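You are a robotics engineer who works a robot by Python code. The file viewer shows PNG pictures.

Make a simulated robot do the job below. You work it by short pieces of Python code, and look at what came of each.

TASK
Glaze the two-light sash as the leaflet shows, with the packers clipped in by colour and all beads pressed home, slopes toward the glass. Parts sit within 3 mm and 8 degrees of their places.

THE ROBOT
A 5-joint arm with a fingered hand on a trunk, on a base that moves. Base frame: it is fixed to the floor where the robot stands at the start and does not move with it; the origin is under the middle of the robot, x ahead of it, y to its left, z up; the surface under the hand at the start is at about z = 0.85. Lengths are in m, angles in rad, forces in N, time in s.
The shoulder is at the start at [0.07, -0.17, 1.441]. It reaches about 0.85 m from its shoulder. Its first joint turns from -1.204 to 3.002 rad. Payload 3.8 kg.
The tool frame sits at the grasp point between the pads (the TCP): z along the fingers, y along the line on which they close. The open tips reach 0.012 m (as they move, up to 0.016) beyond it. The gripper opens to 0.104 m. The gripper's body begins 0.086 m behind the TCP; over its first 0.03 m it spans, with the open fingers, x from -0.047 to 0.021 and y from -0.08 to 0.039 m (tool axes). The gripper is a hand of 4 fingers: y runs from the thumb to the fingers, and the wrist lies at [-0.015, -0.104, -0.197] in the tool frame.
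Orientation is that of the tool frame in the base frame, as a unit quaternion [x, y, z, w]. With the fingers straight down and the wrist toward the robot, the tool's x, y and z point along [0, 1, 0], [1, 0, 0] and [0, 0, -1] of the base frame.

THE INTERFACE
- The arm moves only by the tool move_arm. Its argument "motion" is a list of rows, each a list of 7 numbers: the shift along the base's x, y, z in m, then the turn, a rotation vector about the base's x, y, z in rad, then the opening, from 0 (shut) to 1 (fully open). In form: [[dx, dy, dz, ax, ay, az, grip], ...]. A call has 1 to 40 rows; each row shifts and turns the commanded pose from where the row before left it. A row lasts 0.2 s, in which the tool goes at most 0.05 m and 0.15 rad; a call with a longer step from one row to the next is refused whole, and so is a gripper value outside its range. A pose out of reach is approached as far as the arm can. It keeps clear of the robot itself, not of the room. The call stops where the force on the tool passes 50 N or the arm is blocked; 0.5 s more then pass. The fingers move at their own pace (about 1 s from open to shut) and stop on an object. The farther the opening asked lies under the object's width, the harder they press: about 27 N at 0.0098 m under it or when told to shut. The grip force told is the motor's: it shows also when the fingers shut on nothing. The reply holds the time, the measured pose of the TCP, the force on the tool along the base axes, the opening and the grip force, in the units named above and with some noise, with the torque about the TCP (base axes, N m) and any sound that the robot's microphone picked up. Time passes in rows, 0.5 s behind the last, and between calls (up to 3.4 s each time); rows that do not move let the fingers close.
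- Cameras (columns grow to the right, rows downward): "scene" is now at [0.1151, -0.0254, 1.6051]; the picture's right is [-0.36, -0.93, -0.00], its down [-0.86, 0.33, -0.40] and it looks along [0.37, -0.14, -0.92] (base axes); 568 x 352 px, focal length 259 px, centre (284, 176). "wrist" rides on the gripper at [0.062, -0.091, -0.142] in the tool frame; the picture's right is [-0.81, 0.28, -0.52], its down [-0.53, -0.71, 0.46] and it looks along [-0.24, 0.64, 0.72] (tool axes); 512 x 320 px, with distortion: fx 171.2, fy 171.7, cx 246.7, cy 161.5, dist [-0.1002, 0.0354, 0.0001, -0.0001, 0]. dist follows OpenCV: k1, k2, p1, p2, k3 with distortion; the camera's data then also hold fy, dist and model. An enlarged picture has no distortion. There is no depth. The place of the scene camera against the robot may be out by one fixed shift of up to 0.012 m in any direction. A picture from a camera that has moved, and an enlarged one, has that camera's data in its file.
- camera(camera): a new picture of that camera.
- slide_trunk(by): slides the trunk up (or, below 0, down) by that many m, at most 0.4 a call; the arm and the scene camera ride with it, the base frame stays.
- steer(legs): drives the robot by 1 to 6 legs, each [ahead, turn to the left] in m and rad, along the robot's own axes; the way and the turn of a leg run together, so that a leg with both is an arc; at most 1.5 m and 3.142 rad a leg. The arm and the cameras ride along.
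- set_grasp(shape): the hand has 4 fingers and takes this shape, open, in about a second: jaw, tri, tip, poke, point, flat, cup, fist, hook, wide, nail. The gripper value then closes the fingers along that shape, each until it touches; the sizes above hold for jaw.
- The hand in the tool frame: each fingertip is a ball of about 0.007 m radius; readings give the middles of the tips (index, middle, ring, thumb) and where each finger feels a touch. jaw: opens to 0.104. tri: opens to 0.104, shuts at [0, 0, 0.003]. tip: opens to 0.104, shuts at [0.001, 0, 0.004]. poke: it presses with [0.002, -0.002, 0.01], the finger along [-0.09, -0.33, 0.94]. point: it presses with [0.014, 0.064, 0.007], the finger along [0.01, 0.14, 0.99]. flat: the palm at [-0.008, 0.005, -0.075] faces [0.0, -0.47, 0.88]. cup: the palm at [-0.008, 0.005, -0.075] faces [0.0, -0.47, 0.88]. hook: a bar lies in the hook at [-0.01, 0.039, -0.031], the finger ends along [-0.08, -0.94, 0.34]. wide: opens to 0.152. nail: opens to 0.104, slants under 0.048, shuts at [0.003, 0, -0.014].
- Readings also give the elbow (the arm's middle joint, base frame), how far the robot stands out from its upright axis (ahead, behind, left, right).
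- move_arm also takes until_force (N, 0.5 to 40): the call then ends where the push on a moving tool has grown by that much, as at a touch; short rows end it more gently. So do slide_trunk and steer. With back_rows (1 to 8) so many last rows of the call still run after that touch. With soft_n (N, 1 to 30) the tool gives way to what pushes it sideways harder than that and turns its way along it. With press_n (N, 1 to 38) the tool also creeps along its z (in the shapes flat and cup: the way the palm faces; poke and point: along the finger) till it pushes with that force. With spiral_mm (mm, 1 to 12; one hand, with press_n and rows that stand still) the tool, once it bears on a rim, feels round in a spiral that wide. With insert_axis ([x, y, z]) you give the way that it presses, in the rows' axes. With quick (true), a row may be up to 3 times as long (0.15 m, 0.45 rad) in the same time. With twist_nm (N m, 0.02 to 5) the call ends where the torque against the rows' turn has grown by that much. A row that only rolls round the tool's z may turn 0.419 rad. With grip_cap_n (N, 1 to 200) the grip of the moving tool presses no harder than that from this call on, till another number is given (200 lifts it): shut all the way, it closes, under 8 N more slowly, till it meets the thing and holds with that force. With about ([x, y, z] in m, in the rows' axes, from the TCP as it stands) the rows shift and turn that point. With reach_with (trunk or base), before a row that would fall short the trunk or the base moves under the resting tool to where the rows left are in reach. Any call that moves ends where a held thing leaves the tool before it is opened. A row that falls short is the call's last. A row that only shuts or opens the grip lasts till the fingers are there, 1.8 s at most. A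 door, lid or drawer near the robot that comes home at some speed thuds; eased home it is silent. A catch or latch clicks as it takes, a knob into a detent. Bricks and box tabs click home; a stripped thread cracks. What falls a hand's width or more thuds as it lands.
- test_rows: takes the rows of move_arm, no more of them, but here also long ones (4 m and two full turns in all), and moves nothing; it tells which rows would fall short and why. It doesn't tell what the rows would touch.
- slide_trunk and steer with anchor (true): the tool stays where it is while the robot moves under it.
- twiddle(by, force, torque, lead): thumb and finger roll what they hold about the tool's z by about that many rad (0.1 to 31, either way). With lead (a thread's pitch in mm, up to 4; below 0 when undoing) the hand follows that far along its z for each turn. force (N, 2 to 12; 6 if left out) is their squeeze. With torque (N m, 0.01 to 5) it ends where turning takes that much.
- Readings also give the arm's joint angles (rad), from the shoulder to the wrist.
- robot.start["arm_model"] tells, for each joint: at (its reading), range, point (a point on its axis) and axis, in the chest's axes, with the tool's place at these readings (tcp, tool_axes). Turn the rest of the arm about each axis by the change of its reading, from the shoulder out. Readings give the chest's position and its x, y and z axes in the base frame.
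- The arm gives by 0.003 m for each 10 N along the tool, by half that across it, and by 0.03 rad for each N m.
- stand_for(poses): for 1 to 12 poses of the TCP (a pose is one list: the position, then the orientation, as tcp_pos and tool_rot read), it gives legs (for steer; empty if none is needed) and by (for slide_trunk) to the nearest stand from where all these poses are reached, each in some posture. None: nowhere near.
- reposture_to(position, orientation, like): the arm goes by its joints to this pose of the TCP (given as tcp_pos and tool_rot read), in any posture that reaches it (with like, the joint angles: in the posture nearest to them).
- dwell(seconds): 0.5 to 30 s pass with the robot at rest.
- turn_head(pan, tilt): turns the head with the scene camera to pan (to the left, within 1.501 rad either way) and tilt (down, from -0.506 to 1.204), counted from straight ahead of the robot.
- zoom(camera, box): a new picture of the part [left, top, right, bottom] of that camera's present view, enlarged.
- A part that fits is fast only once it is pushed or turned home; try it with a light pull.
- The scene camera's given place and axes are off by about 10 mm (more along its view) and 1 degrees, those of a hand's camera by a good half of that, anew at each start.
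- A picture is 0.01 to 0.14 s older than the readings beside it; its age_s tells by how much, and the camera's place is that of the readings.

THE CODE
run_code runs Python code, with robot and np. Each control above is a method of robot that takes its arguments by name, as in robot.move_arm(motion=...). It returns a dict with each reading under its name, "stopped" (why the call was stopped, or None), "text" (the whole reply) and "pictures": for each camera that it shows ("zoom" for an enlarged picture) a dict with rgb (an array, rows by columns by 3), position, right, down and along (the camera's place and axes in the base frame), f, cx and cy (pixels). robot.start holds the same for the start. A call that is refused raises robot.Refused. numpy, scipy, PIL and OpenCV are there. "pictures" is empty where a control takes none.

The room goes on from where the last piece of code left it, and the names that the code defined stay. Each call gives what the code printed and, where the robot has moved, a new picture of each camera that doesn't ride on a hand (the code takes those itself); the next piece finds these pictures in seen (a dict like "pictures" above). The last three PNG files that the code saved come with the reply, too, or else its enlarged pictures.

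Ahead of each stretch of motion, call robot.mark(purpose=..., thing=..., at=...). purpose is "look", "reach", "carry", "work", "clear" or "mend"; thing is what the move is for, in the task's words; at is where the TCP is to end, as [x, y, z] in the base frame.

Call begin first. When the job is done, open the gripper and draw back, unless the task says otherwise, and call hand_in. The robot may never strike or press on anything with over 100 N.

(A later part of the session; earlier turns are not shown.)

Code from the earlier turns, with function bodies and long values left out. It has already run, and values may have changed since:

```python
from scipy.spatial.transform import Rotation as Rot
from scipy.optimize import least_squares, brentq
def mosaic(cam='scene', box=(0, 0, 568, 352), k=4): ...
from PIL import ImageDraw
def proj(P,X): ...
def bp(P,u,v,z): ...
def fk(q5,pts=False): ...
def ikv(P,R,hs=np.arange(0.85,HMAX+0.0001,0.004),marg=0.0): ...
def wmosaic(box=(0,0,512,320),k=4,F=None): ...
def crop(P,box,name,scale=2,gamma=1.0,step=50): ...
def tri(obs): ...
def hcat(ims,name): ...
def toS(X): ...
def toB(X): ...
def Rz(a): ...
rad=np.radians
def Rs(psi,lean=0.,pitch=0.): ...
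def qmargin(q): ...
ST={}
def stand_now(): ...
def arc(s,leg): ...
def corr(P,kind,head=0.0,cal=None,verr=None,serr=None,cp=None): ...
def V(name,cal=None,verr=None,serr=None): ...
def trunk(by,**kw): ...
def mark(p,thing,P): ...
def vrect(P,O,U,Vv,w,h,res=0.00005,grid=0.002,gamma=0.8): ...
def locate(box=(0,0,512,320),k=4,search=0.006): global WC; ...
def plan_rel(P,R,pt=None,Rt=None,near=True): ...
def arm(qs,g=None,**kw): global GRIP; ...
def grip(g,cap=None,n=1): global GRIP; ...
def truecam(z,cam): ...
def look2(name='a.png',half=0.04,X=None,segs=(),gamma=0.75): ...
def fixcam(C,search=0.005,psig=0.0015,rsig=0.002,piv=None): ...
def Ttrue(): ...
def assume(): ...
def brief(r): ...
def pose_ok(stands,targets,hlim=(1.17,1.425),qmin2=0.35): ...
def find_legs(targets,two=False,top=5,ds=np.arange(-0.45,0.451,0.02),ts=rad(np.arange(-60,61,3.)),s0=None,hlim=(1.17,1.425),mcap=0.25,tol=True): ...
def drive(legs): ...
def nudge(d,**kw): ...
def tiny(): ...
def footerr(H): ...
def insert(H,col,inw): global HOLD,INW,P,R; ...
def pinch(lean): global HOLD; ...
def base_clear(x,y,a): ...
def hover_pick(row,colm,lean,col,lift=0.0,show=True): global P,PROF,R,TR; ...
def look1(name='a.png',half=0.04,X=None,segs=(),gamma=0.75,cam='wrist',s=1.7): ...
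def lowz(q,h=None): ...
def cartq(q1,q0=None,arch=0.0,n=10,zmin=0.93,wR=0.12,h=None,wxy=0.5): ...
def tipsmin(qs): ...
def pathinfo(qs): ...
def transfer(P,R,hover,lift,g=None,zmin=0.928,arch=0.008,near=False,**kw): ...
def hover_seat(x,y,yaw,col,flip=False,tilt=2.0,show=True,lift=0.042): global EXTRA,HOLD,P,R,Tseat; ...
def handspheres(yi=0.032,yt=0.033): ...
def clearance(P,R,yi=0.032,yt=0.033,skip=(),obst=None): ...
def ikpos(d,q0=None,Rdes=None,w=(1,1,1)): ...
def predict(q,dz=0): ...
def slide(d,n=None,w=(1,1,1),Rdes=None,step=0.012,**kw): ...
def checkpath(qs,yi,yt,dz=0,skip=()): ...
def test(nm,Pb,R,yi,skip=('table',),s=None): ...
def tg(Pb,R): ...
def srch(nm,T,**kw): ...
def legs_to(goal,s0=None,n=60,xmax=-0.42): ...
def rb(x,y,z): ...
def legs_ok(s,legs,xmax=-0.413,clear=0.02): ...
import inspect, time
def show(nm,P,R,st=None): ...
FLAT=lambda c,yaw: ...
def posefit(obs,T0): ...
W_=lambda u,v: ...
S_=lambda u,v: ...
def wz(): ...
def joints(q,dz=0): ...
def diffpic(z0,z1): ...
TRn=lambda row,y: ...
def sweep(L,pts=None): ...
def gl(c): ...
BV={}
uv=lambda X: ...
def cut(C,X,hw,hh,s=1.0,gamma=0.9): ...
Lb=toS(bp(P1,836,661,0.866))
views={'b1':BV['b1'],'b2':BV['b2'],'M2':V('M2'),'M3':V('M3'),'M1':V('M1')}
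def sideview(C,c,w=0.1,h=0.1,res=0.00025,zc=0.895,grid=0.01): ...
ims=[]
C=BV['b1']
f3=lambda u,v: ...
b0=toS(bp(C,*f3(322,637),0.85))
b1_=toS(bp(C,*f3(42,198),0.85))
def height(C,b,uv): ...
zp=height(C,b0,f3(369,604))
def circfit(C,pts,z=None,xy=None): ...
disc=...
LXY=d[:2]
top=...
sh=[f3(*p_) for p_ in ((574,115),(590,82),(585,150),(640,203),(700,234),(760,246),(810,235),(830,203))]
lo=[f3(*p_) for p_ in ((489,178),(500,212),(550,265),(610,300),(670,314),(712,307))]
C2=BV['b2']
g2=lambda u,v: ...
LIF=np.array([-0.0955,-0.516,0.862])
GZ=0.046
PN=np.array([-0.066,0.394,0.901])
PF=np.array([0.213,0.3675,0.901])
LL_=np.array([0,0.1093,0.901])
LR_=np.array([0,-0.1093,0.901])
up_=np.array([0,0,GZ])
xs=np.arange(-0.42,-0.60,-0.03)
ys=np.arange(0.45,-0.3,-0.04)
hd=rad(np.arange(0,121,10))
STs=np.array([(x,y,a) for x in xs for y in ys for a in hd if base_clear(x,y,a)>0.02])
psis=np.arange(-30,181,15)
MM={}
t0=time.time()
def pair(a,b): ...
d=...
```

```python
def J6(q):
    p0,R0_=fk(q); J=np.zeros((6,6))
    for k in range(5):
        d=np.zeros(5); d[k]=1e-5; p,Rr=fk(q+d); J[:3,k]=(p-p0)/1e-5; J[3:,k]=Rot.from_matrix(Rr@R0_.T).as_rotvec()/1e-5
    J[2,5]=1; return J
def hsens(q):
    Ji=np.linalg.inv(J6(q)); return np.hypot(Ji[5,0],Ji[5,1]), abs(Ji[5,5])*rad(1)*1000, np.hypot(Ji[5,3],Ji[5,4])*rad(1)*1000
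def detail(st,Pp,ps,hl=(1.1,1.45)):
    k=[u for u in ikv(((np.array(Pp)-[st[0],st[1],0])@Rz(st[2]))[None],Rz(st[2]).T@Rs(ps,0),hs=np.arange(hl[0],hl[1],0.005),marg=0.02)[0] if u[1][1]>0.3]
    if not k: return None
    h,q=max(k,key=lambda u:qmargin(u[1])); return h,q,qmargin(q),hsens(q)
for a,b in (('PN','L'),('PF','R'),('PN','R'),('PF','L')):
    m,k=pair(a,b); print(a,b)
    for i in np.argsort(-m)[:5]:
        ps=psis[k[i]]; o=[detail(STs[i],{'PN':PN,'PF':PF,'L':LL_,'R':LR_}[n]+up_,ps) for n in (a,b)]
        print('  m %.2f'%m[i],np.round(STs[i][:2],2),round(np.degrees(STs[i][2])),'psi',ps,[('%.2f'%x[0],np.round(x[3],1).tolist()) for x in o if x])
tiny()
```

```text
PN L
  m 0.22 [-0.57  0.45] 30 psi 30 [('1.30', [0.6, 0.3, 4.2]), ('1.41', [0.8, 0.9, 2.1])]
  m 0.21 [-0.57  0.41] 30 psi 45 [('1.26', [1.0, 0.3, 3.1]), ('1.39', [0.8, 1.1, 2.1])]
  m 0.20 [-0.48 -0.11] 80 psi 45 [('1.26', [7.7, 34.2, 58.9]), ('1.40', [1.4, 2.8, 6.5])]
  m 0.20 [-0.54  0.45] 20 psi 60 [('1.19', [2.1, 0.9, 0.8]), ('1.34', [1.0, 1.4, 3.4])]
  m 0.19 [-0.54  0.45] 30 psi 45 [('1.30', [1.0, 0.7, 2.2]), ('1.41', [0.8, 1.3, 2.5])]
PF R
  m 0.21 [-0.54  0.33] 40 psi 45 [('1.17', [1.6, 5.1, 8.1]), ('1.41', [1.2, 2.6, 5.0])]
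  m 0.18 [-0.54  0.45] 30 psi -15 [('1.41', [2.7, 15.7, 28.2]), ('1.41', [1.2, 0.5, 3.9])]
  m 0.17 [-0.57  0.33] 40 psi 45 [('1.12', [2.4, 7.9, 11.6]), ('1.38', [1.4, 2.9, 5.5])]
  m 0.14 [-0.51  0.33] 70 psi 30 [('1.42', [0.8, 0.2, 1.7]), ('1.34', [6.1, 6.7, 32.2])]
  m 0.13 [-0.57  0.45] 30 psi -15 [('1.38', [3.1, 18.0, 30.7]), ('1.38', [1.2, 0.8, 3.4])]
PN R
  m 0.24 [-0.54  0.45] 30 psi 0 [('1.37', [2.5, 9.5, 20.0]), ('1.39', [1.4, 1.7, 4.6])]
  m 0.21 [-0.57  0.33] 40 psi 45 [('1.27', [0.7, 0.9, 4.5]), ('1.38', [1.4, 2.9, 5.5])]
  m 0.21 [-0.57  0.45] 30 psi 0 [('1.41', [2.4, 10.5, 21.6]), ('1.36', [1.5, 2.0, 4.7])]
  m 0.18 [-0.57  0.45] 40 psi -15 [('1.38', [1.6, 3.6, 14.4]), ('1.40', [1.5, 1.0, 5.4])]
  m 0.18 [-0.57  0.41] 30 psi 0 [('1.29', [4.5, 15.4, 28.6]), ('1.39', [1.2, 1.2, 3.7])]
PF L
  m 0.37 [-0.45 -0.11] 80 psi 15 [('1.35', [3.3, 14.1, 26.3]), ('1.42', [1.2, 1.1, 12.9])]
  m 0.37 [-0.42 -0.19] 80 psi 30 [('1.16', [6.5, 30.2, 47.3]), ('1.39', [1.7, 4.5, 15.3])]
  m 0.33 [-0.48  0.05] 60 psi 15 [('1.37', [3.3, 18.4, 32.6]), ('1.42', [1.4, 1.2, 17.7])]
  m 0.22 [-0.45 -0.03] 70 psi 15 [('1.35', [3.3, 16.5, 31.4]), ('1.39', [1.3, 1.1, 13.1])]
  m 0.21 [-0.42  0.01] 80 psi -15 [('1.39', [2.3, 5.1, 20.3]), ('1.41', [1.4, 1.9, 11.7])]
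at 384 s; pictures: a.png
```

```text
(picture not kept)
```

```python
xs=np.arange(-0.46,-0.62,-0.015); ys=np.arange(0.50,0.2,-0.02); hd=rad(np.arange(20,66,5))
STs=np.array([(x,y,a) for x in xs for y in ys for a in hd if base_clear(x,y,a)>0.03]); print(len(STs))
psis=np.arange(-20,91,10); MM={}; PD={'PN':PN,'PF':PF,'L':LL_,'R':LR_}
for nm,Pp in PD.items():
    Ms=[];Hs=[]
    for ps in psis:
        m0,h0=pose_ok(STs,[(Pp+up_,Rs(ps,0))],(1.12,1.4351))
        for dd,dp in (([.012,0,0],0),([-.012,0,0],0),([0,.012,0],0),([0,-.012,0],0),([0,0,0],3),([0,0,0],-3)):
            m1,h1=pose_ok(STs,[(Pp+up_+dd,Rs(ps+dp,0))],(1.08,1.47)); m0=np.minimum(m0,np.where(np.abs(h1-h0)[:,0]<0.03,m1+0.02,-1))
        Ms.append(m0); Hs.append(h0[:,0])
    MM[nm]=(np.array(Ms),np.array(Hs))
for a,b,c,d in (('PN','L','PF','R'),('PN','R','PF','L')):
    (m1,k1),(m2,k2)=pair(a,b),pair(c,d); m=np.minimum(m1,m2); print(a,b,c,d)
    for i in np.argsort(-m)[:6]: print('  m %.2f'%m[i],np.round(STs[i][:2],3),round(np.degrees(STs[i][2])),'psi',psis[k1[i]],psis[k2[i]],'h',np.round([MM[a][1][k1[i],i],MM[b][1][k1[i],i],MM[c][1][k2[i],i],MM[d][1][k2[i],i]],2),np.round([m1[i],m2[i]],2))
tiny()
```

```text
1390
PN L PF R
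  m 0.17 [-0.565  0.34 ] 40 psi 60 40 h [1.28 1.43 1.17 1.39] [0.17 0.18]
  m 0.16 [-0.595  0.3  ] 45 psi 60 40 h [1.28 1.43 1.16 1.41] [0.19 0.16]
  m 0.15 [-0.58  0.34] 40 psi 50 40 h [1.28 1.43 1.14 1.38] [0.2  0.15]
  m 0.15 [-0.535  0.38 ] 35 psi 60 40 h [1.28 1.42 1.17 1.38] [0.15 0.16]
  m 0.15 [-0.55  0.32] 40 psi 60 40 h [1.26 1.43 1.18 1.43] [0.17 0.15]
  m 0.15 [-0.58  0.3 ] 45 psi 70 40 h [1.28 1.42 1.18 1.42] [0.15 0.16]
PN R PF L
  m 0.22 [-0.565  0.42 ] 35 psi 0 40 h [1.38 1.41 1.14 1.43] [0.25 0.22]
  m 0.20 [-0.535  0.46 ] 30 psi 0 40 h [1.38 1.39 1.15 1.42] [0.22 0.2 ]
  m 0.19 [-0.565  0.46 ] 35 psi -10 40 h [1.38 1.38 1.16 1.43] [0.19 0.21]
  m 0.19 [-0.55  0.48] 30 psi -10 30 h [1.36 1.37 1.18 1.42] [0.19 0.21]
  m 0.18 [-0.565  0.44 ] 35 psi -10 40 h [1.34 1.4  1.15 1.43] [0.18 0.22]
  m 0.17 [-0.565  0.48 ] 30 psi -10 30 h [1.38 1.35 1.16 1.41] [0.17 0.19]
at 384 s; pictures: a.png
```

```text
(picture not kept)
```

```python
GZ=0.0525; up_=np.array([0,0,GZ])
for ps in (-60,-40,-20,0,20,40,60):
    print(ps); find_legs([(LIF+up_,Rs(ps,0))],top=2,ds=np.arange(-0.35,0.2,0.025),ts=rad(np.arange(-80,21,4.)),hlim=(1.17,1.40),mcap=0.2)
tiny()
```

```text
-60
  m 0.70 legs [(0.0, -76)] -> -0.512 0.022 -16 [1.38]
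  m 0.42 legs [(0.0, -80)] -> -0.512 0.022 -20 [1.29]
-40
  m 0.54 legs [(-0.225, -64)] -> -0.701 -0.079 -4 [1.37]
  m 0.53 legs [(-0.25, -60)] -> -0.719 -0.098 0 [1.37]
-20
  m 0.19 legs [(0.075, -4)] -> -0.473 0.085 56 [1.33]
  m 0.21 legs [(0.1, -8)] -> -0.457 0.104 52 [1.34]
0
  m 0.20 legs [(0.025, -4)] -> -0.499 0.043 56 [1.36]
  m 0.19 legs [(0.0, 0)] -> -0.512 0.022 60 [1.34]
20
  m 0.22 legs [(0.0, -44)] -> -0.512 0.022 16 [1.39]
  m 0.21 legs [(0.0, -48)] -> -0.512 0.022 12 [1.37]
40
  m 0.19 legs [(-0.025, -28)] -> -0.530 0.004 32 [1.39]
  m 0.20 legs [(0.0, -56)] -> -0.512 0.022 4 [1.29]
60
  m 0.25 legs [(0.0, -64)] -> -0.512 0.022 -4 [1.17]
  m 0.23 legs [(-0.025, -60)] -> -0.533 0.010 0 [1.2]
at 384 s; pictures: a.png
```

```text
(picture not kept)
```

```python
for ps in (-20,-10,0,10,20):
    o=detail(stand_now(),LIF+up_,ps); print(ps,o and (round(o[0],3),np.round(o[1],2),round(o[2],2),np.round(o[3],1)))
R=Rs(0,0); P=LIF+up_; q,dh=plan_rel(P,R,near=False); print(q,dh)
qs=cartq(q,arch=0.03,zmin=0.95); print(pathinfo(qs))
for x in qs: print(np.round(predict(x)[0],3),np.round(predict(x)[1][:,2],2),np.round(joints(x)[2:4].ravel(),3))
tiny()
```

```text
-20 (np.float64(1.421), array([ 2.75,  2.44,  0.81, -1.22, -1.46]), np.float64(0.13), array([ 1.6,  3.5, 13.1]))
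-10 (np.float64(1.384), array([ 2.69,  2.41,  0.85, -1.41, -1.55]), np.float64(0.16), array([ 2.2,  4. , 15.5]))
0 (np.float64(1.339), array([ 2.62,  2.38,  0.87, -1.59, -1.63]), np.float64(0.19), array([ 3.4,  5.3, 21.4]))
10 (np.float64(1.245), array([ 2.51,  2.3 ,  0.98, -1.88, -1.66]), np.float64(0.13), array([ 32.3,  45.8, 179.5]))
20 None
[ 2.6145  2.3757  0.8735 -1.5968 -1.6276] -0.1347204448350312
rows 53, lowest 0.945, highest TCP 1.278, most tilt 29 deg
[ 0.194 -0.131  0.969] [ 0.16 -0.17 -0.97] [-0.081 -0.216  1.383  0.102 -0.184  1.168]
[ 0.252 -0.162  0.988] [ 0.23 -0.17 -0.96] [-0.087 -0.212  1.36   0.104 -0.148  1.158]
[ 0.287 -0.2    1.025] [ 0.35 -0.29 -0.89] [-0.085 -0.168  1.304  0.143 -0.086  1.154]
[ 0.289 -0.242  1.098] [ 0.17 -0.37 -0.91] [-0.036 -0.088  1.325  0.235 -0.076  1.238]
[ 0.27  -0.29   1.189] [-0.04 -0.15 -0.99] [-0.005 -0.087  1.417  0.266 -0.159  1.371]
[ 0.235 -0.346  1.258] [-0.26  0.06 -0.96] [-0.02  -0.141  1.488  0.233 -0.272  1.469]
[ 0.175 -0.414  1.248] [-0.26  0.17 -0.95] [-0.083 -0.235  1.488  0.128 -0.426  1.468]
[ 0.096 -0.468  1.191] [-0.13  0.09 -0.99] [-0.134 -0.274  1.416  0.019 -0.514  1.398]
[ 0.004 -0.5    1.12 ] [-0.01  0.06 -1.  ] [-0.172 -0.274  1.341 -0.095 -0.547  1.317]
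[-0.095 -0.516  1.049] [ 0. -0. -1.] [-0.201 -0.248  1.276 -0.201 -0.532  1.248]
at 384 s; pictures: a.png
```

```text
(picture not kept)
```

```python
s0=stand_now(); out=[]
for d_ in (-0.1,-0.05,0,0.05):
  for t_ in range(-20,-81,-4):
    st=legs_ok(s0,[(d_,rad(t_))])
    if st is None: continue
    for ps in range(-40,71,10):
        for h,qq in ikv(((LIF+up_-[st[0],st[1],0])@Rz(st[2]))[None],Rz(st[2]).T@Rs(ps,0),hs=np.arange(1.15,1.43,0.01),marg=0.1)[0]:
            if qq[0]<1 and qq[1]>0.3: out.append((-min(qmargin(qq),0.25)*3+abs(t_)/100+abs(d_)+0.1*np.abs(qq-ST['q']).sum(),d_,t_,ps,h,qq))
out.sort(key=lambda o:o[0])
for o in out[:8]: print(np.round(o[:5],3),np.round(o[5],2),np.round(hsens(o[5]),1))
print(ST['q']); tiny()
```

```text
[ -0.279   0.    -36.     20.      1.42 ] [-0.91  1.19  0.91  0.62  1.25] [1.  2.1 4.2]
[ -0.269  -0.05  -28.     30.      1.423] [-0.91  1.13  0.79  0.75  1.16] [1.  2.4 4.5]
[ -0.253  -0.1   -20.     40.      1.426] [-0.92  1.08  0.69  0.88  1.08] [1.1 2.6 4.8]
[ -0.248   0.    -40.     10.      1.422] [-0.89  1.23  1.06  0.4   1.37] [0.9 1.6 3.9]
[ -0.242  -0.1   -28.     30.      1.421] [-0.92  1.19  0.93  0.62  1.22] [0.9 2.1 4.1]
[ -0.232  -0.1   -32.     20.      1.421] [-0.9   1.24  1.07  0.41  1.35] [0.9 1.6 3.8]
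[ -0.231  -0.05  -36.     10.      1.429] [-0.88  1.21  1.09  0.33  1.4 ] [0.9 1.5 4. ]
[ -0.219  -0.05  -36.     20.      1.413] [-0.91  1.25  1.04  0.49  1.31] [0.9 1.8 3.7]
[-0.925  1.206  1.105  0.576  0.621]
at 384 s; pictures: a.png
```

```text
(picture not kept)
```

```python
def qfor(st,Pp,Rr,hl=(1.1,1.47),ref=None):
    ref=ST['q'] if ref is None else ref
    k=ikv(((np.array(Pp)-[st[0],st[1],0])@Rz(st[2]))[None],Rz(st[2]).T@Rr,hs=np.arange(hl[0],hl[1],0.004),marg=0.02)[0]
    return min(k,key=lambda u:np.abs(u[1]-ref).sum())
st=arc(stand_now(),(0,rad(-36))); h,q=qfor(st,LIF+up_,Rs(20,0)); print(h,q)
mark('reach','suction lifter',LIF+up_)
r=brief(robot.set_grasp(shape='tri')); print(r['fingertips'])
arm([q],g=0.62); print(ST['fingertips'])
drive([(0,rad(-36))]); brief(robot.turn_head(pan=-1.2,tilt=0.9))
assume(); print(ST['pt'],ST['Rt'])
def ring(c,r,z,n=24): 
    a=np.linspace(0,2*np.pi,n+1); X=np.c_[c[0]+r*np.cos(a),c[1]+r*np.sin(a),np.full(n+1,z)]; return list(zip(X,X[1:]))
lifsegs=lambda c:sum([ring(c,r_,c[2]+z_) for r_,z_ in ((.03,.0005),(.019,.017),(.017,.043),(.017,.062),(.013,.066))],[])
cs=look2(X=LIF+[0,0,0.04],segs=lifsegs(LIF),half=0.06)
```

```text
1.4195216685941703 [-0.909   1.1893  0.9053  0.6192  1.246 ]
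t 385.1 [ 0.1209 -0.1101  0.9568] F [-0.3, 0.0, 0.1] w 0.0966 ff 0 h 1.4721
[[0.0076, 0.0543, 0.0038], [-0.0092, 0.0559, 0.0036], [-0.0249, -0.0066, -0.0549], [-0.0004, -0.0591, 0.0028]]
t 387.1 [ 0.1406 -0.1693  0.9677] F [-0.6, -0.2, -0.9] w 0.0637 ff 0 h 1.4721
[[0.0093, 0.0389, 0.0036], [-0.0095, 0.0402, 0.0034], [-0.0249, -0.0066, -0.0549], [-0.0005, -0.0404, 0.0025]]
t 389.3 [-0.1027 -0.5216  0.9675] F [0.3, -0.2, 0.7] w 0.0637 ff 0 h 1.4722
  stand -0.512 0.022 23.4
t 390.4 [-0.1026 -0.5215  0.9674] F [1.0, 0.3, -0.4] w 0.0637 ff 0 h 1.4721
[-0.0994 -0.5202  0.9661] [[-0.3308  0.9437  0.0017]
 [ 0.9437  0.3308  0.0006]
 [-0.      0.0018 -1.    ]]
at 390 s; pictures: scene, a.png
```

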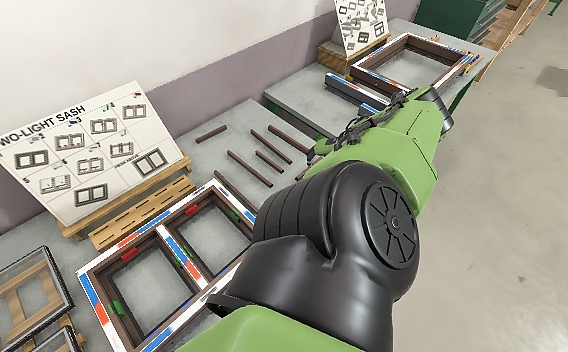

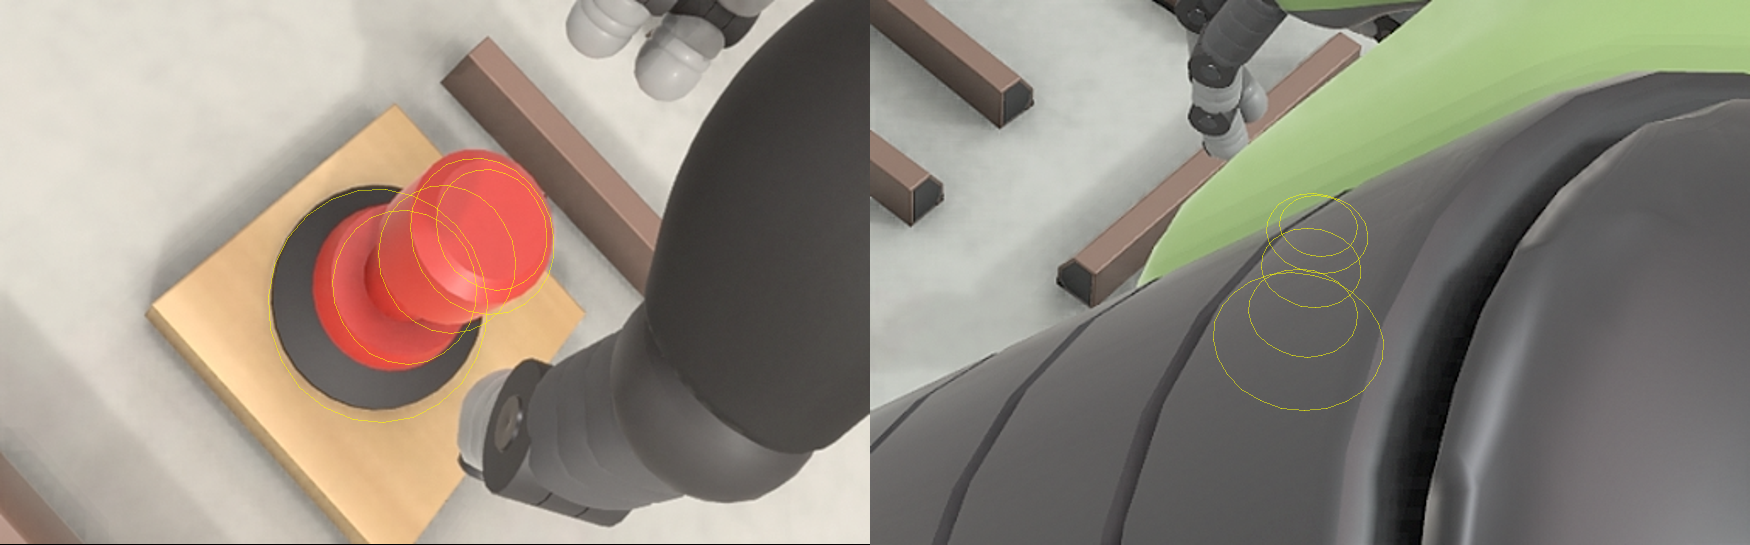

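```python
BV['b3']=corr(mosaic(box=(170,100,340,260),k=5),'s',ST['th'])
C=cs[0]; f17=lambda u,v:(u/1.7,v/1.7)
d=circfit(C,[f17(*p_) for p_ in ((272,305),(294,226),(370,184),(305,378),(380,409),(450,380),(481,320))],z=0.8625); print(d)
k=circfit(C,[f17(*p_) for p_ in ((478,149),(552,230),(500,309),(411,225),(535,180),(440,290),(540,280))],z=0.924); print(k)
k2=circfit(C,[f17(*p_) for p_ in ((313,290),(330,230),(340,350),(395,371),(440,355))],z=0.8707); print(k2)
print(ST['pt'])
tiny()
```

```text
rms mm 0.07
[-0.094  -0.5141  0.0291  0.92  ]
   rms mm 0.30
[-0.0944 -0.5147  0.0173  0.92  ]
   rms mm 0.09
[-0.0939 -0.5142  0.0216  0.92  ]
[-0.0994 -0.5202  0.9661]
at 390 s; pictures: a.png
```

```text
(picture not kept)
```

```python
LIF=np.array([-0.094,-0.5143,0.862]); R=Rs(19.3,0); P=LIF+up_-0.001*R[:,1]
q,dh=plan_rel(P,R); arm([q]); trunk(dh,until_force=5); assume(); print(ST['pt']-P,ST['Rt'])
C=look1(X=LIF+[0,0,0.04],segs=lifsegs(LIF),half=0.055)
```

```text
t 391.4 [-0.0982 -0.5168  0.9664] F [0.3, -0.3, 0.0] w 0.0637 ff 0 h 1.4721
t 395.0 [-0.0969 -0.5161  0.9157] F [-0.3, -0.1, 0.2] w 0.0637 ff 0 h 1.4227
[-0.0009 -0.0008  0.0016] [[-0.3298  0.944   0.0024]
 [ 0.944   0.3298  0.0003]
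 [-0.0005  0.0023 -1.    ]]
at 395 s; pictures: scene, a.png
```

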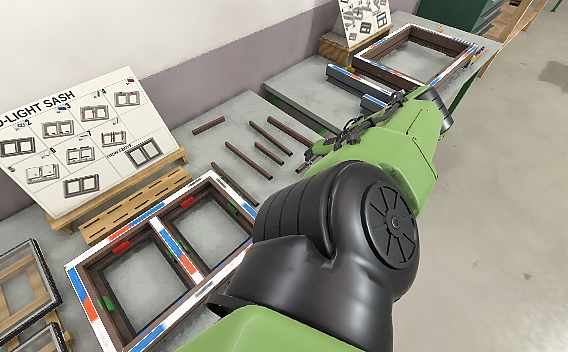

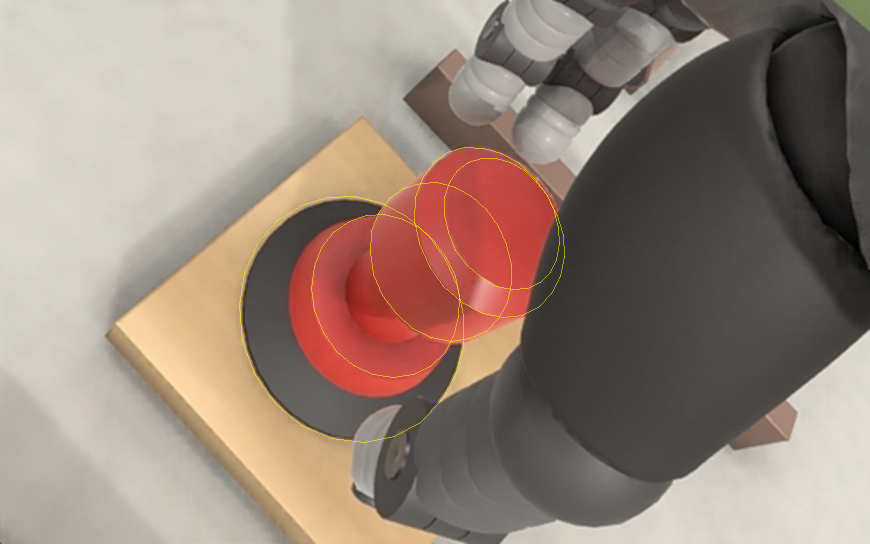

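```python
r=grip(0.2,cap=200); print(r.get('touch'),r['fingertips'],r['torque'])
mark('carry','suction lifter',ST['pt']+[0,0,0.06])
r=trunk(0.012,until_force=12); print(r.get('touch'))
assume()
C=look1(X=ST['pt']-[0,0,0.015],segs=lifsegs(ST['pt']-[0,0,0.0541]),half=0.055)
```

```text
t 396.5 [-0.098  -0.5162  0.9147] F [0.7, 0.4, 0.8] w 0.0258 ff 17 h 1.4228
  tips [0.0095, 0.0195, 0.0041] [-0.0004, -0.0223, 0.0039]
[[0.007, 0.0151, 0.0043], [-0.0067, 0.0155, 0.0045], None, [0.001, -0.0162, 0.0019]] [[0.0095, 0.0195, 0.0041], [-0.009, 0.0189, 0.0039], [-0.0252, -0.0068, -0.0599], [-0.0004, -0.0223, 0.0039]] [0.01, -0.01, 0.0]
t 397.8 [-0.0972 -0.5171  0.9261] F [-0.6, 0.7, -1.0] w 0.0264 ff 15 h 1.4327
[[0.0074, 0.0155, 0.0037], [-0.006, 0.0146, 0.0034], None, [0.0012, -0.0179, 0.0018]]
at 398 s; pictures: scene, a.png
```

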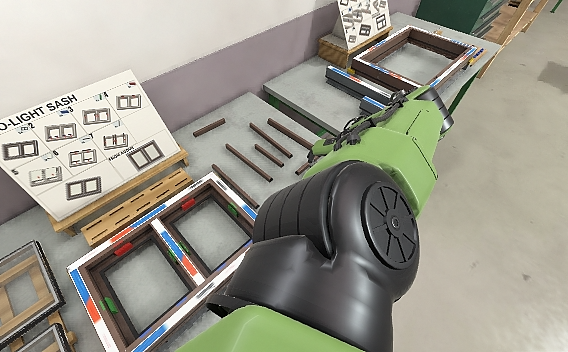

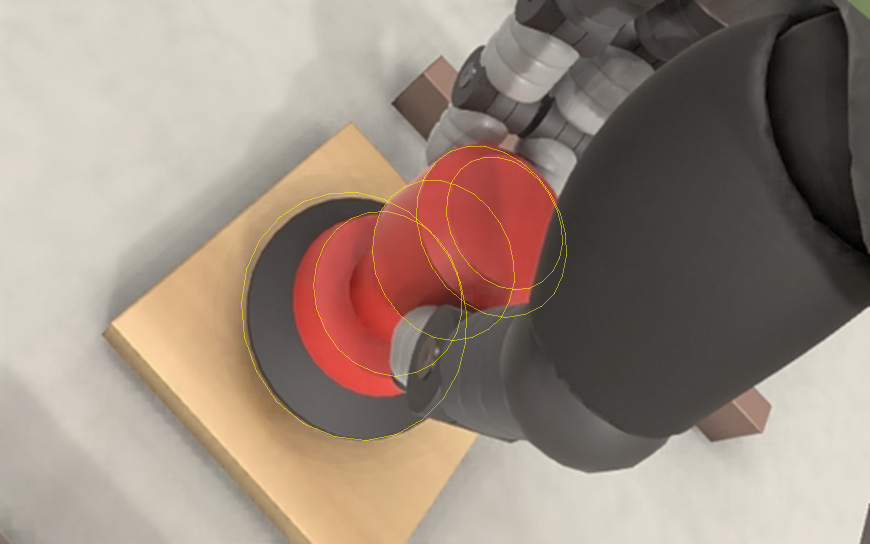

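```python
GZ=0.054; up_=np.array([0,0,GZ])
for st in ((-0.565,0.34,rad(40)),(-0.56,0.35,rad(38)),(-0.57,0.36,rad(38))):
    print(np.round(st,3))
    for ps in (30,40,50,60,70):
        o=[detail(st,PD[n]+up_,ps,(1.08,1.47)) for n in ('PN','L','PF','R')]
        print('  ',ps,[x and '%.3f m%.2f s%.1f'%(x[0],x[2],x[3][0]) for x in o])
tiny()
```

```text
[-0.565  0.34   0.698]
   30 ['1.314 m0.09 s0.3', '1.463 m0.25 s0.8', '1.234 m0.10 s1.1', '1.430 m0.26 s1.2']
   40 ['1.290 m0.19 s0.5', '1.456 m0.23 s0.7', '1.177 m0.19 s1.6', '1.403 m0.22 s1.4']
   50 ['1.285 m0.22 s0.9', '1.446 m0.20 s0.7', '1.109 m0.19 s3.0', '1.373 m0.15 s1.6']
   60 ['1.286 m0.27 s1.0', '1.434 m0.17 s0.7', None, '1.339 m0.08 s2.0']
   70 ['1.286 m0.33 s1.1', '1.421 m0.14 s0.7', None, '1.300 m-0.01 s2.7']
[-0.56   0.35   0.663]
   30 ['1.305 m0.08 s0.2', '1.456 m0.24 s0.8', '1.225 m0.12 s1.1', '1.422 m0.25 s1.3']
   40 ['1.283 m0.17 s0.6', '1.449 m0.22 s0.7', '1.165 m0.16 s1.7', '1.395 m0.22 s1.4']
   50 ['1.278 m0.20 s0.9', '1.440 m0.20 s0.7', '1.087 m0.16 s3.6', '1.365 m0.16 s1.7']
   60 ['1.278 m0.25 s1.1', '1.428 m0.17 s0.7', None, '1.330 m0.08 s2.1']
   70 ['1.279 m0.31 s1.2', '1.415 m0.14 s0.7', None, '1.290 m-0.01 s2.8']
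[-0.57   0.36   0.663]
   30 ['1.307 m0.13 s0.2', '1.452 m0.24 s0.8', '1.216 m0.13 s1.2', '1.403 m0.24 s1.4']
   40 ['1.291 m0.21 s0.6', '1.445 m0.22 s0.7', '1.153 m0.17 s2.0', '1.374 m0.17 s1.6']
   50 ['1.288 m0.24 s0.9', '1.434 m0.20 s0.7', None, '1.339 m0.08 s2.0']
   60 ['1.288 m0.30 s1.0', '1.422 m0.17 s0.7', None, '1.296 m-0.02 s2.8']
   70 ['1.288 m0.34 s1.2', '1.408 m0.14 s0.8', None, '1.236 m-0.18 s5.8']
at 398 s; pictures: a.png
```

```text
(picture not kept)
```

```python
goal=(-0.565,0.35,rad(38.5)); h,q=qfor(goal,PN+up_,Rs(62,0)); print(h,q)
L=legs_to(goal)
mark('carry','suction lifter',PN+up_)
EXTRA=np.array([[a,b,GZ] for a,b in ((.03,0),(-.03,0),(0,.03),(0,-.03))])
qs=cartq(q,arch=0.04,zmin=0.93,h=ST['cp'][2]+0.02,wR=0.2); EXTRA=np.zeros((0,3))
for x in qs: print(np.round(predict(x,0.02)[0],3),np.round(predict(x)[1][:,2],2))
tiny()
```

```text
1.2829203173610695 [-0.8158  2.1152  2.2277 -0.3726  1.7993]
  legs [(-0.06, 68), (0.314, 14), (0.075, -67)] cost 1.09
[-0.073 -0.471  0.959] [-0.  0. -1.]
[-0.05  -0.425  0.971] [-0.01  0.01 -1.  ]
[-0.03  -0.376  0.983] [-0.01  0.01 -1.  ]
[-0.013 -0.325  0.995] [-0.01  0.01 -1.  ]
[-0.003 -0.274  1.008] [-0.01  0.01 -1.  ]
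[ 0.002 -0.224  1.024] [-0.    0.01 -1.  ]
[ 0.001 -0.178  1.045] [-0.  0. -1.]
[-0.003 -0.136  1.07 ] [ 0.  0. -1.]
[-0.009 -0.099  1.097] [ 0.  0. -1.]
[-0.017 -0.065  1.126] [ 0.  0. -1.]
at 398 s; pictures: a.png
```

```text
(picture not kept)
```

```python
trunk(0.025); r=arm(qs,g=0.0); print(r.get('touch'))
drive(L); brief(robot.turn_head(pan=-0.65,tilt=0.9))
assume(); print(ST['pt'],ST['Rt'])
for ps in (35,40,55,60,65):
    o=[detail(stand_now(),PD[n]+up_,ps,(1.08,1.47)) for n in ('PN','L','PF','R')]
    print('  ',ps,[x and '%.3f m%.2f s%.1f'%(x[0],x[2],x[3][0]) for x in o])
Wp=robot.camera(camera='wrist')['pictures']['wrist']; crop(Wp,(0,0,999,999),'a.png',2,0.9,0)
```

```text
t 398.6 [-0.0981 -0.5162  0.9541] F [0.4, 1.1, 0.3] w 0.0264 ff 16 h 1.4593
t 401.9 [-0.0197 -0.0654  1.1311] F [0.3, -0.4, -0.4] w 0.0207 ff 27 h 1.4598
[[0.0078, 0.0148, 0.0036], [-0.0083, 0.015, 0.0047], None, [-0.0003, -0.0169, 0.0024]]
t 409.9 [-0.0565  0.3906  1.1313] F [-0.7, -0.6, -1.3] w 0.0204 ff 27 h 1.4597
  stand -0.557 0.352 37.9
t 411.3 [-0.0565  0.3904  1.1312] F [-0.3, 0.1, -0.7] w 0.0204 ff 27 h 1.4585
[-0.0558  0.3916  1.1313] [[-0.8778  0.479   0.0045]
 [ 0.479   0.8778  0.0025]
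 [-0.0028  0.0043 -1.    ]]
   35 ['1.290 m0.15 s0.4', '1.455 m0.23 s0.7', '1.198 m0.15 s1.3', '1.411 m0.24 s1.3']
   40 ['1.282 m0.16 s0.6', '1.451 m0.22 s0.7', '1.169 m0.17 s1.7', '1.397 m0.22 s1.4']
   55 ['1.278 m0.22 s1.0', '1.436 m0.18 s0.7', None, '1.350 m0.13 s1.8']
   60 ['1.278 m0.24 s1.1', '1.430 m0.17 s0.7', None, '1.333 m0.09 s2.0']
   65 ['1.279 m0.27 s1.2', '1.423 m0.15 s0.7', None, '1.314 m0.05 s2.3']
at 411 s; pictures: scene, a.png
```

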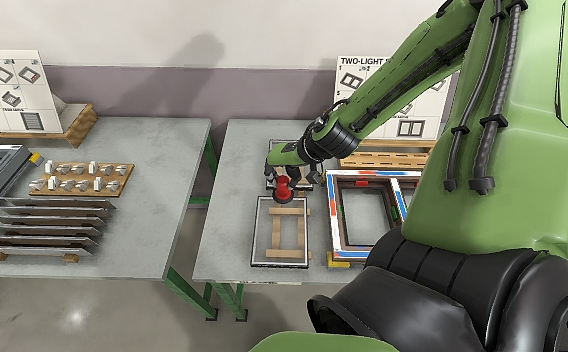

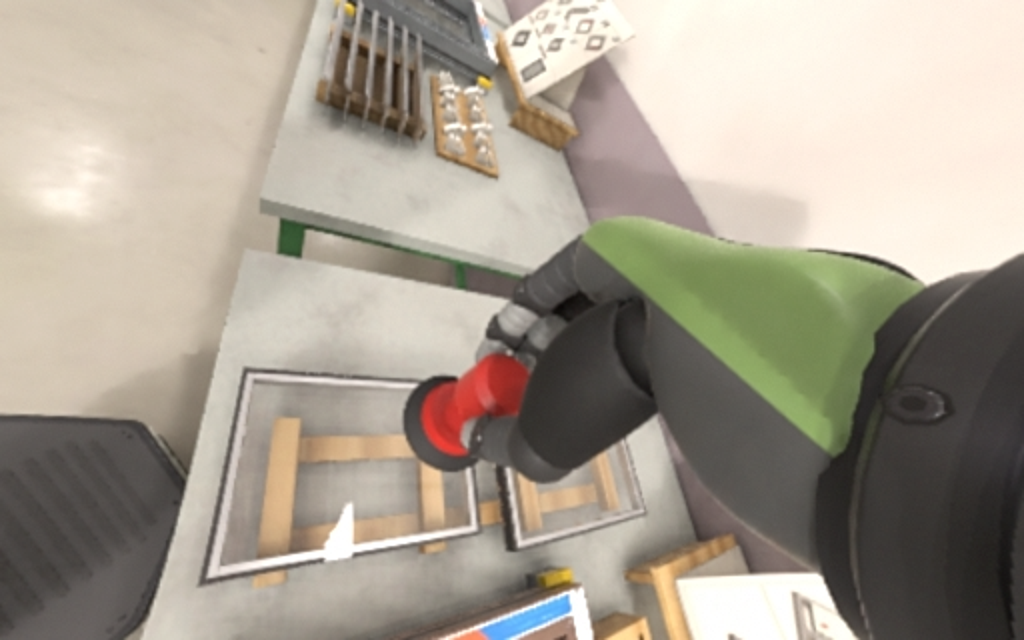

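```python
def scenefix(box,k=5,search=0.008):
    C=corr(mosaic(box=box,k=k),'s',ST['th']); C2,x,info=fixcam(C,search=search,psig=0.002,rsig=0.002); print('scene fix',info); return C2
SC1=scenefix((235,130,440,275))
def corners(C,c,yaw=0,z=0.901,L=0.24,Wd=0.17,half=0.012,res=0.00008):
    ims=[]; Q=Rz(rad(yaw))
    for sx,sy in ((1,1),(1,-1),(-1,1),(-1,-1)):
        O=np.array([c[0],c[1],z])+Q@[sx*L/2,sy*Wd/2,0]; ims.append(vrect(C,O,Q@[0,-1,0],Q@[1,0,0],2*half,2*half,res=res,grid=0.002,gamma=0.6))
    return ims
hcat(corners(SC1,PN,0.6),'a.png')
cs=look2('b.png',X=ST['pt']-[0,0,0.025],segs=lifsegs(ST['pt']-[0,0,0.054]),half=0.05)
```

```text
scene fix n 183 med 0.01, fix mm [0.4 0.4 0.1] mrad [ 0.5 -0.3 -0.4] sd [1.2 1.1 1.4]
at 411 s; pictures: a.png, b.png
```

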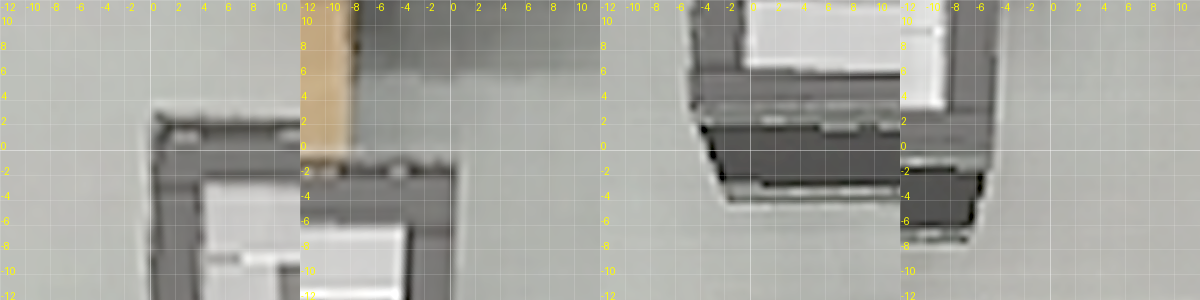

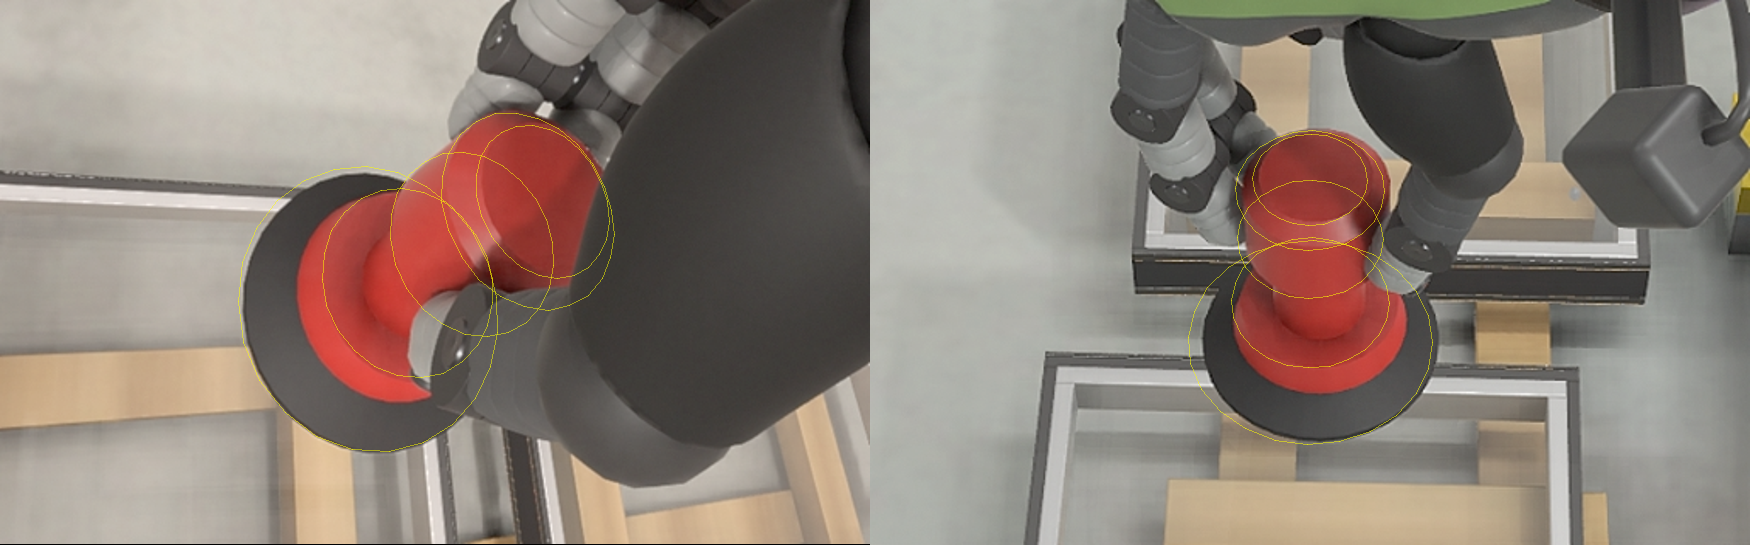

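```python
PN=np.array([-0.0655,0.3962,0.901]); PSI=63
R=Rs(PSI,0); P=PN+up_+0.001*R[:,1]
mark('work','suction lifter on the near pane',P)
q,dh=plan_rel(P,R); arm([q]); trunk(dh+0.012)
locate((0,0,512,320)); print(ST['pt']-P,ST['Rt'])
cs=look2('a.png',X=ST['pt']-[0,0,0.04],segs=lifsegs(ST['pt']-[0,0,0.054]-0.001*R[:,1]),half=0.1)
```

```text
t 412.3 [-0.0651  0.3952  1.1368] F [0.4, 0.1, 0.3] w 0.0204 ff 27 h 1.4585
t 414.8 [-0.0628  0.3949  0.9673] F [0.0, -0.1, -0.2] w 0.0204 ff 27 h 1.2900
true TCP [-0.0621  0.3976  0.9664] NO FIX (0)
[0.0029 0.0005 0.0114] [[-0.8904  0.4553  0.0035]
 [ 0.4553  0.8903  0.0043]
 [-0.0012  0.0055 -1.    ]]
at 415 s; pictures: scene, a.png
```

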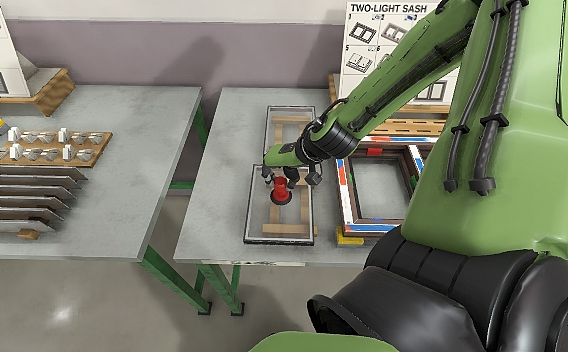

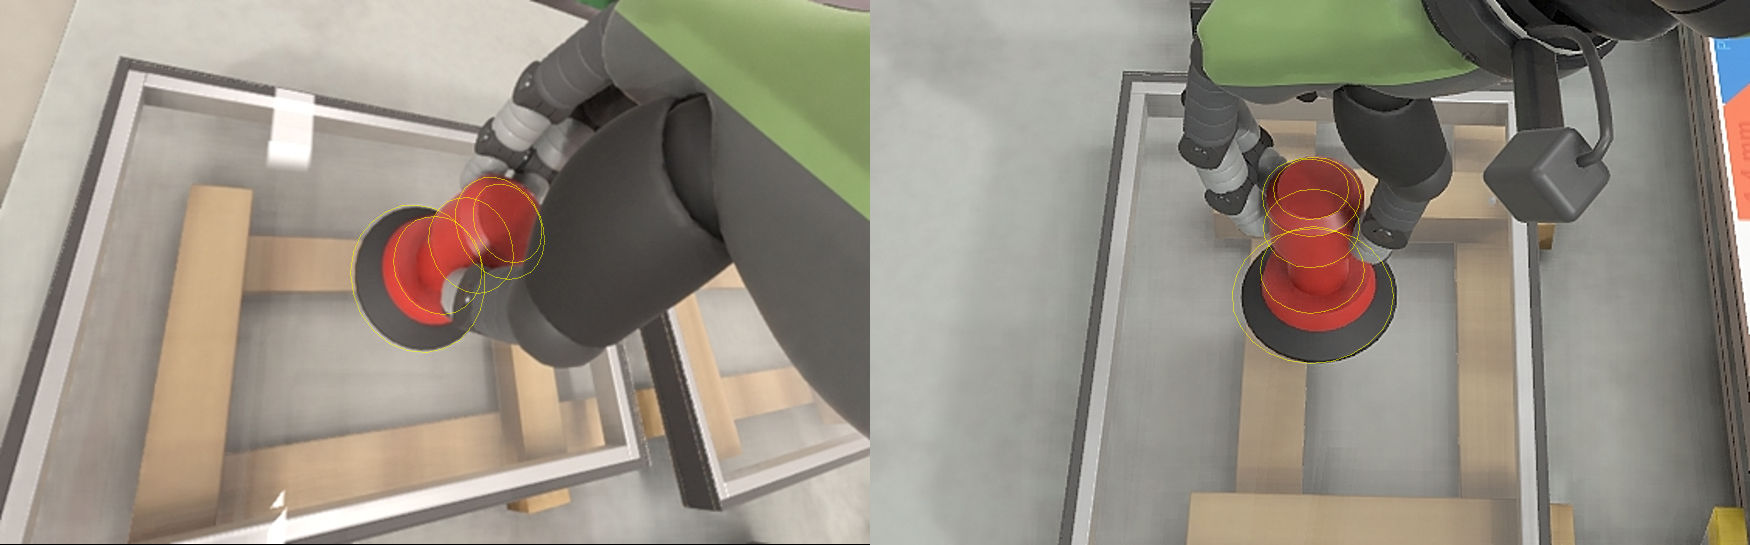

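```python
SC2=scenefix((230,140,440,255))
hcat(corners(SC2,PN,-0.6),'a.png')
Wc=truecam(wmosaic(box=(0,60,400,320),k=4),'wrist')
hcat(corners(Wc,PN,-0.6),'b.png')
zc=ST['pt'][2]-0.0535
ims=[]
for C in (SC2,Wc):
    I=vrect(C,[PN[0],PN[1],zc],[0,-1,0],[1,0,0],0.08,0.08,res=0.000133,grid=0.005); D=ImageDraw.Draw(I); r_=0.0291/0.000133; D.ellipse([300-r_,300-r_,300+r_,300+r_],outline=(255,255,0)); ims.append(I)
hcat(ims,'c.png')
```

```text
scene fix n 105 med 0.02, fix mm [0.5 0.4 0.1] mrad [ 0.3 -0.2 -0.1] sd [1.1 1.  1.4]
at 415 s; pictures: a.png, b.png, c.png
```

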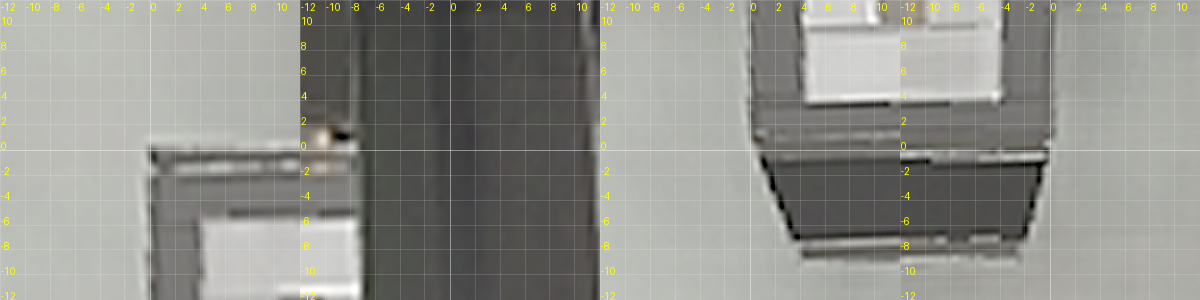

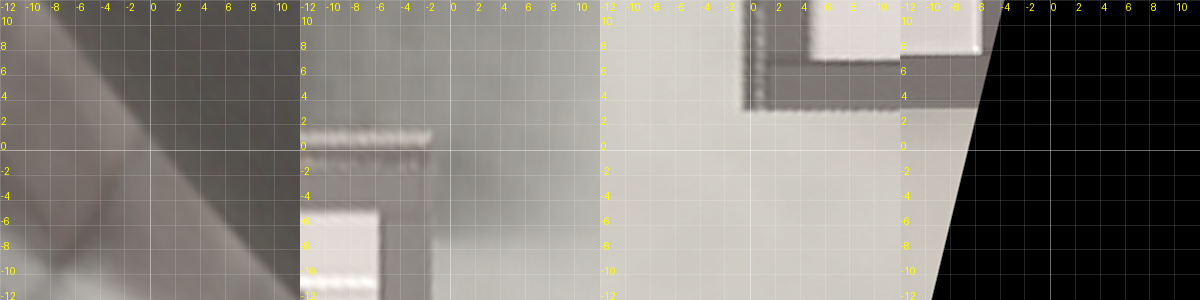

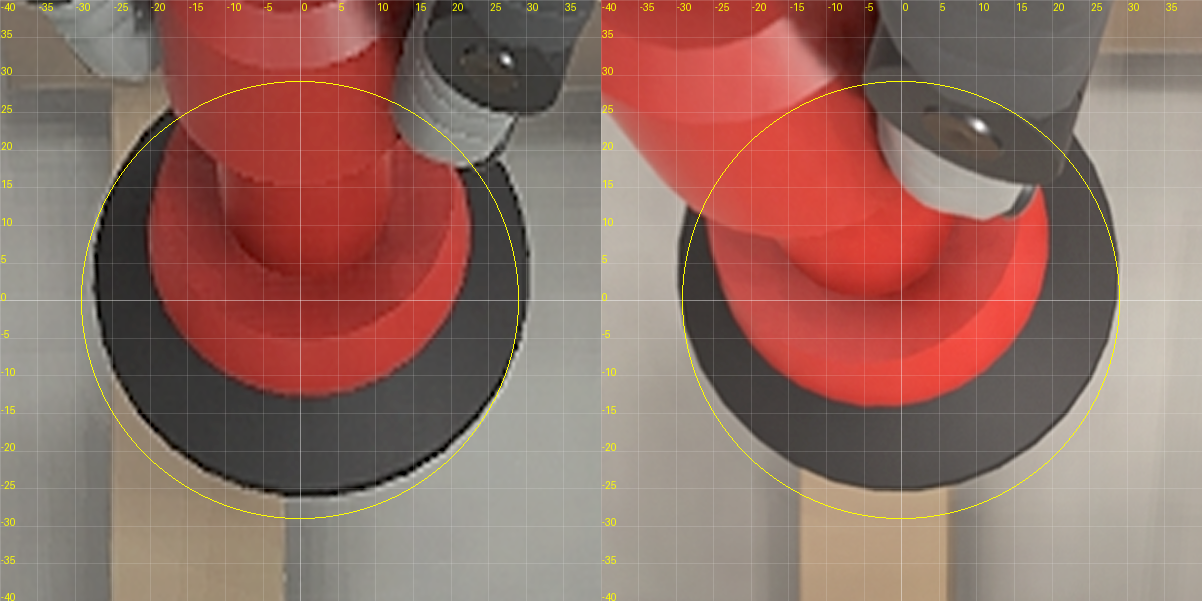

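```python
nudge([-0.0025,0.0012,0]); assume(); print(ST['pt'])
r=trunk(-0.022,until_force=15); print(r['text'])
assume(); print(ST['pt'])
cs=look2('a.png',X=ST['pt']-[0,0,0.035],segs=lifsegs(PN),half=0.06)
```

```text
nudge turns by 0.65 deg
t 415.4 [-0.0685  0.3969  0.9666] F [0.4, -0.3, -0.2] w 0.0204 ff 27 h 1.2900
[-0.0671  0.3989  0.9657]
t 417.3 [-0.0678  0.3991  0.9524] F [-0.4, -2.5, 4.0] w 0.0213 ff 28 h 1.2740 the force on the tool changed by as much as was asked; the c
time_s: 417.3
tcp_pos: [0.3953, 0.2692, 0.9524]
tool_rot: [0.337, 0.941, -0.008, -0.007]
contact_force: [-0.4, -2.5, 4.0]
torque: [-0.04, 0.01, 0.0]
gripper_width: 0.0213
finger_force: 27.5
shape: tri
fingertips: [[0.0094, 0.0168, 0.0031], [-0.0084, 0.0153, 0.0042], [-0.0259, -0.0037, -0.0661], [-0.0009, -0.0233, 0.0033]]
touch: [[0.007, 0.013, 0.0028], [-0.0069, 0.0144, 0.0036], -, [-0.0003, -0.0187, 0.0017]]
joint angles: [-0.808, 2.176, 0.0, 2.253, 0.0, -0.372, 1.843]
elbow: [0.3107, 0.0229, 1.3879]
trunk travel left (down, up): [-0.726, 0.214]
robot x, y, heading: [-0.0889, 0.3281, 0.45]
stands out: [0.473, 0.272, 0.309, 0.53]
chest position: [-0.0931, 0.3249, 1.274]
chest axes: [[0.9011, 0.4336, 0.0004], [-0.4336, 0.9011, 0.0005], [-0.0002, -0.0006, 1.0]]
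head pan, tilt: [-0.649, 0.901]
stopped: the force on the tool changed by as much as was asked; the commanded pose is now the measured one
[-0.0646  0.399   0.9519]
at 417 s; pictures: scene, a.png
```

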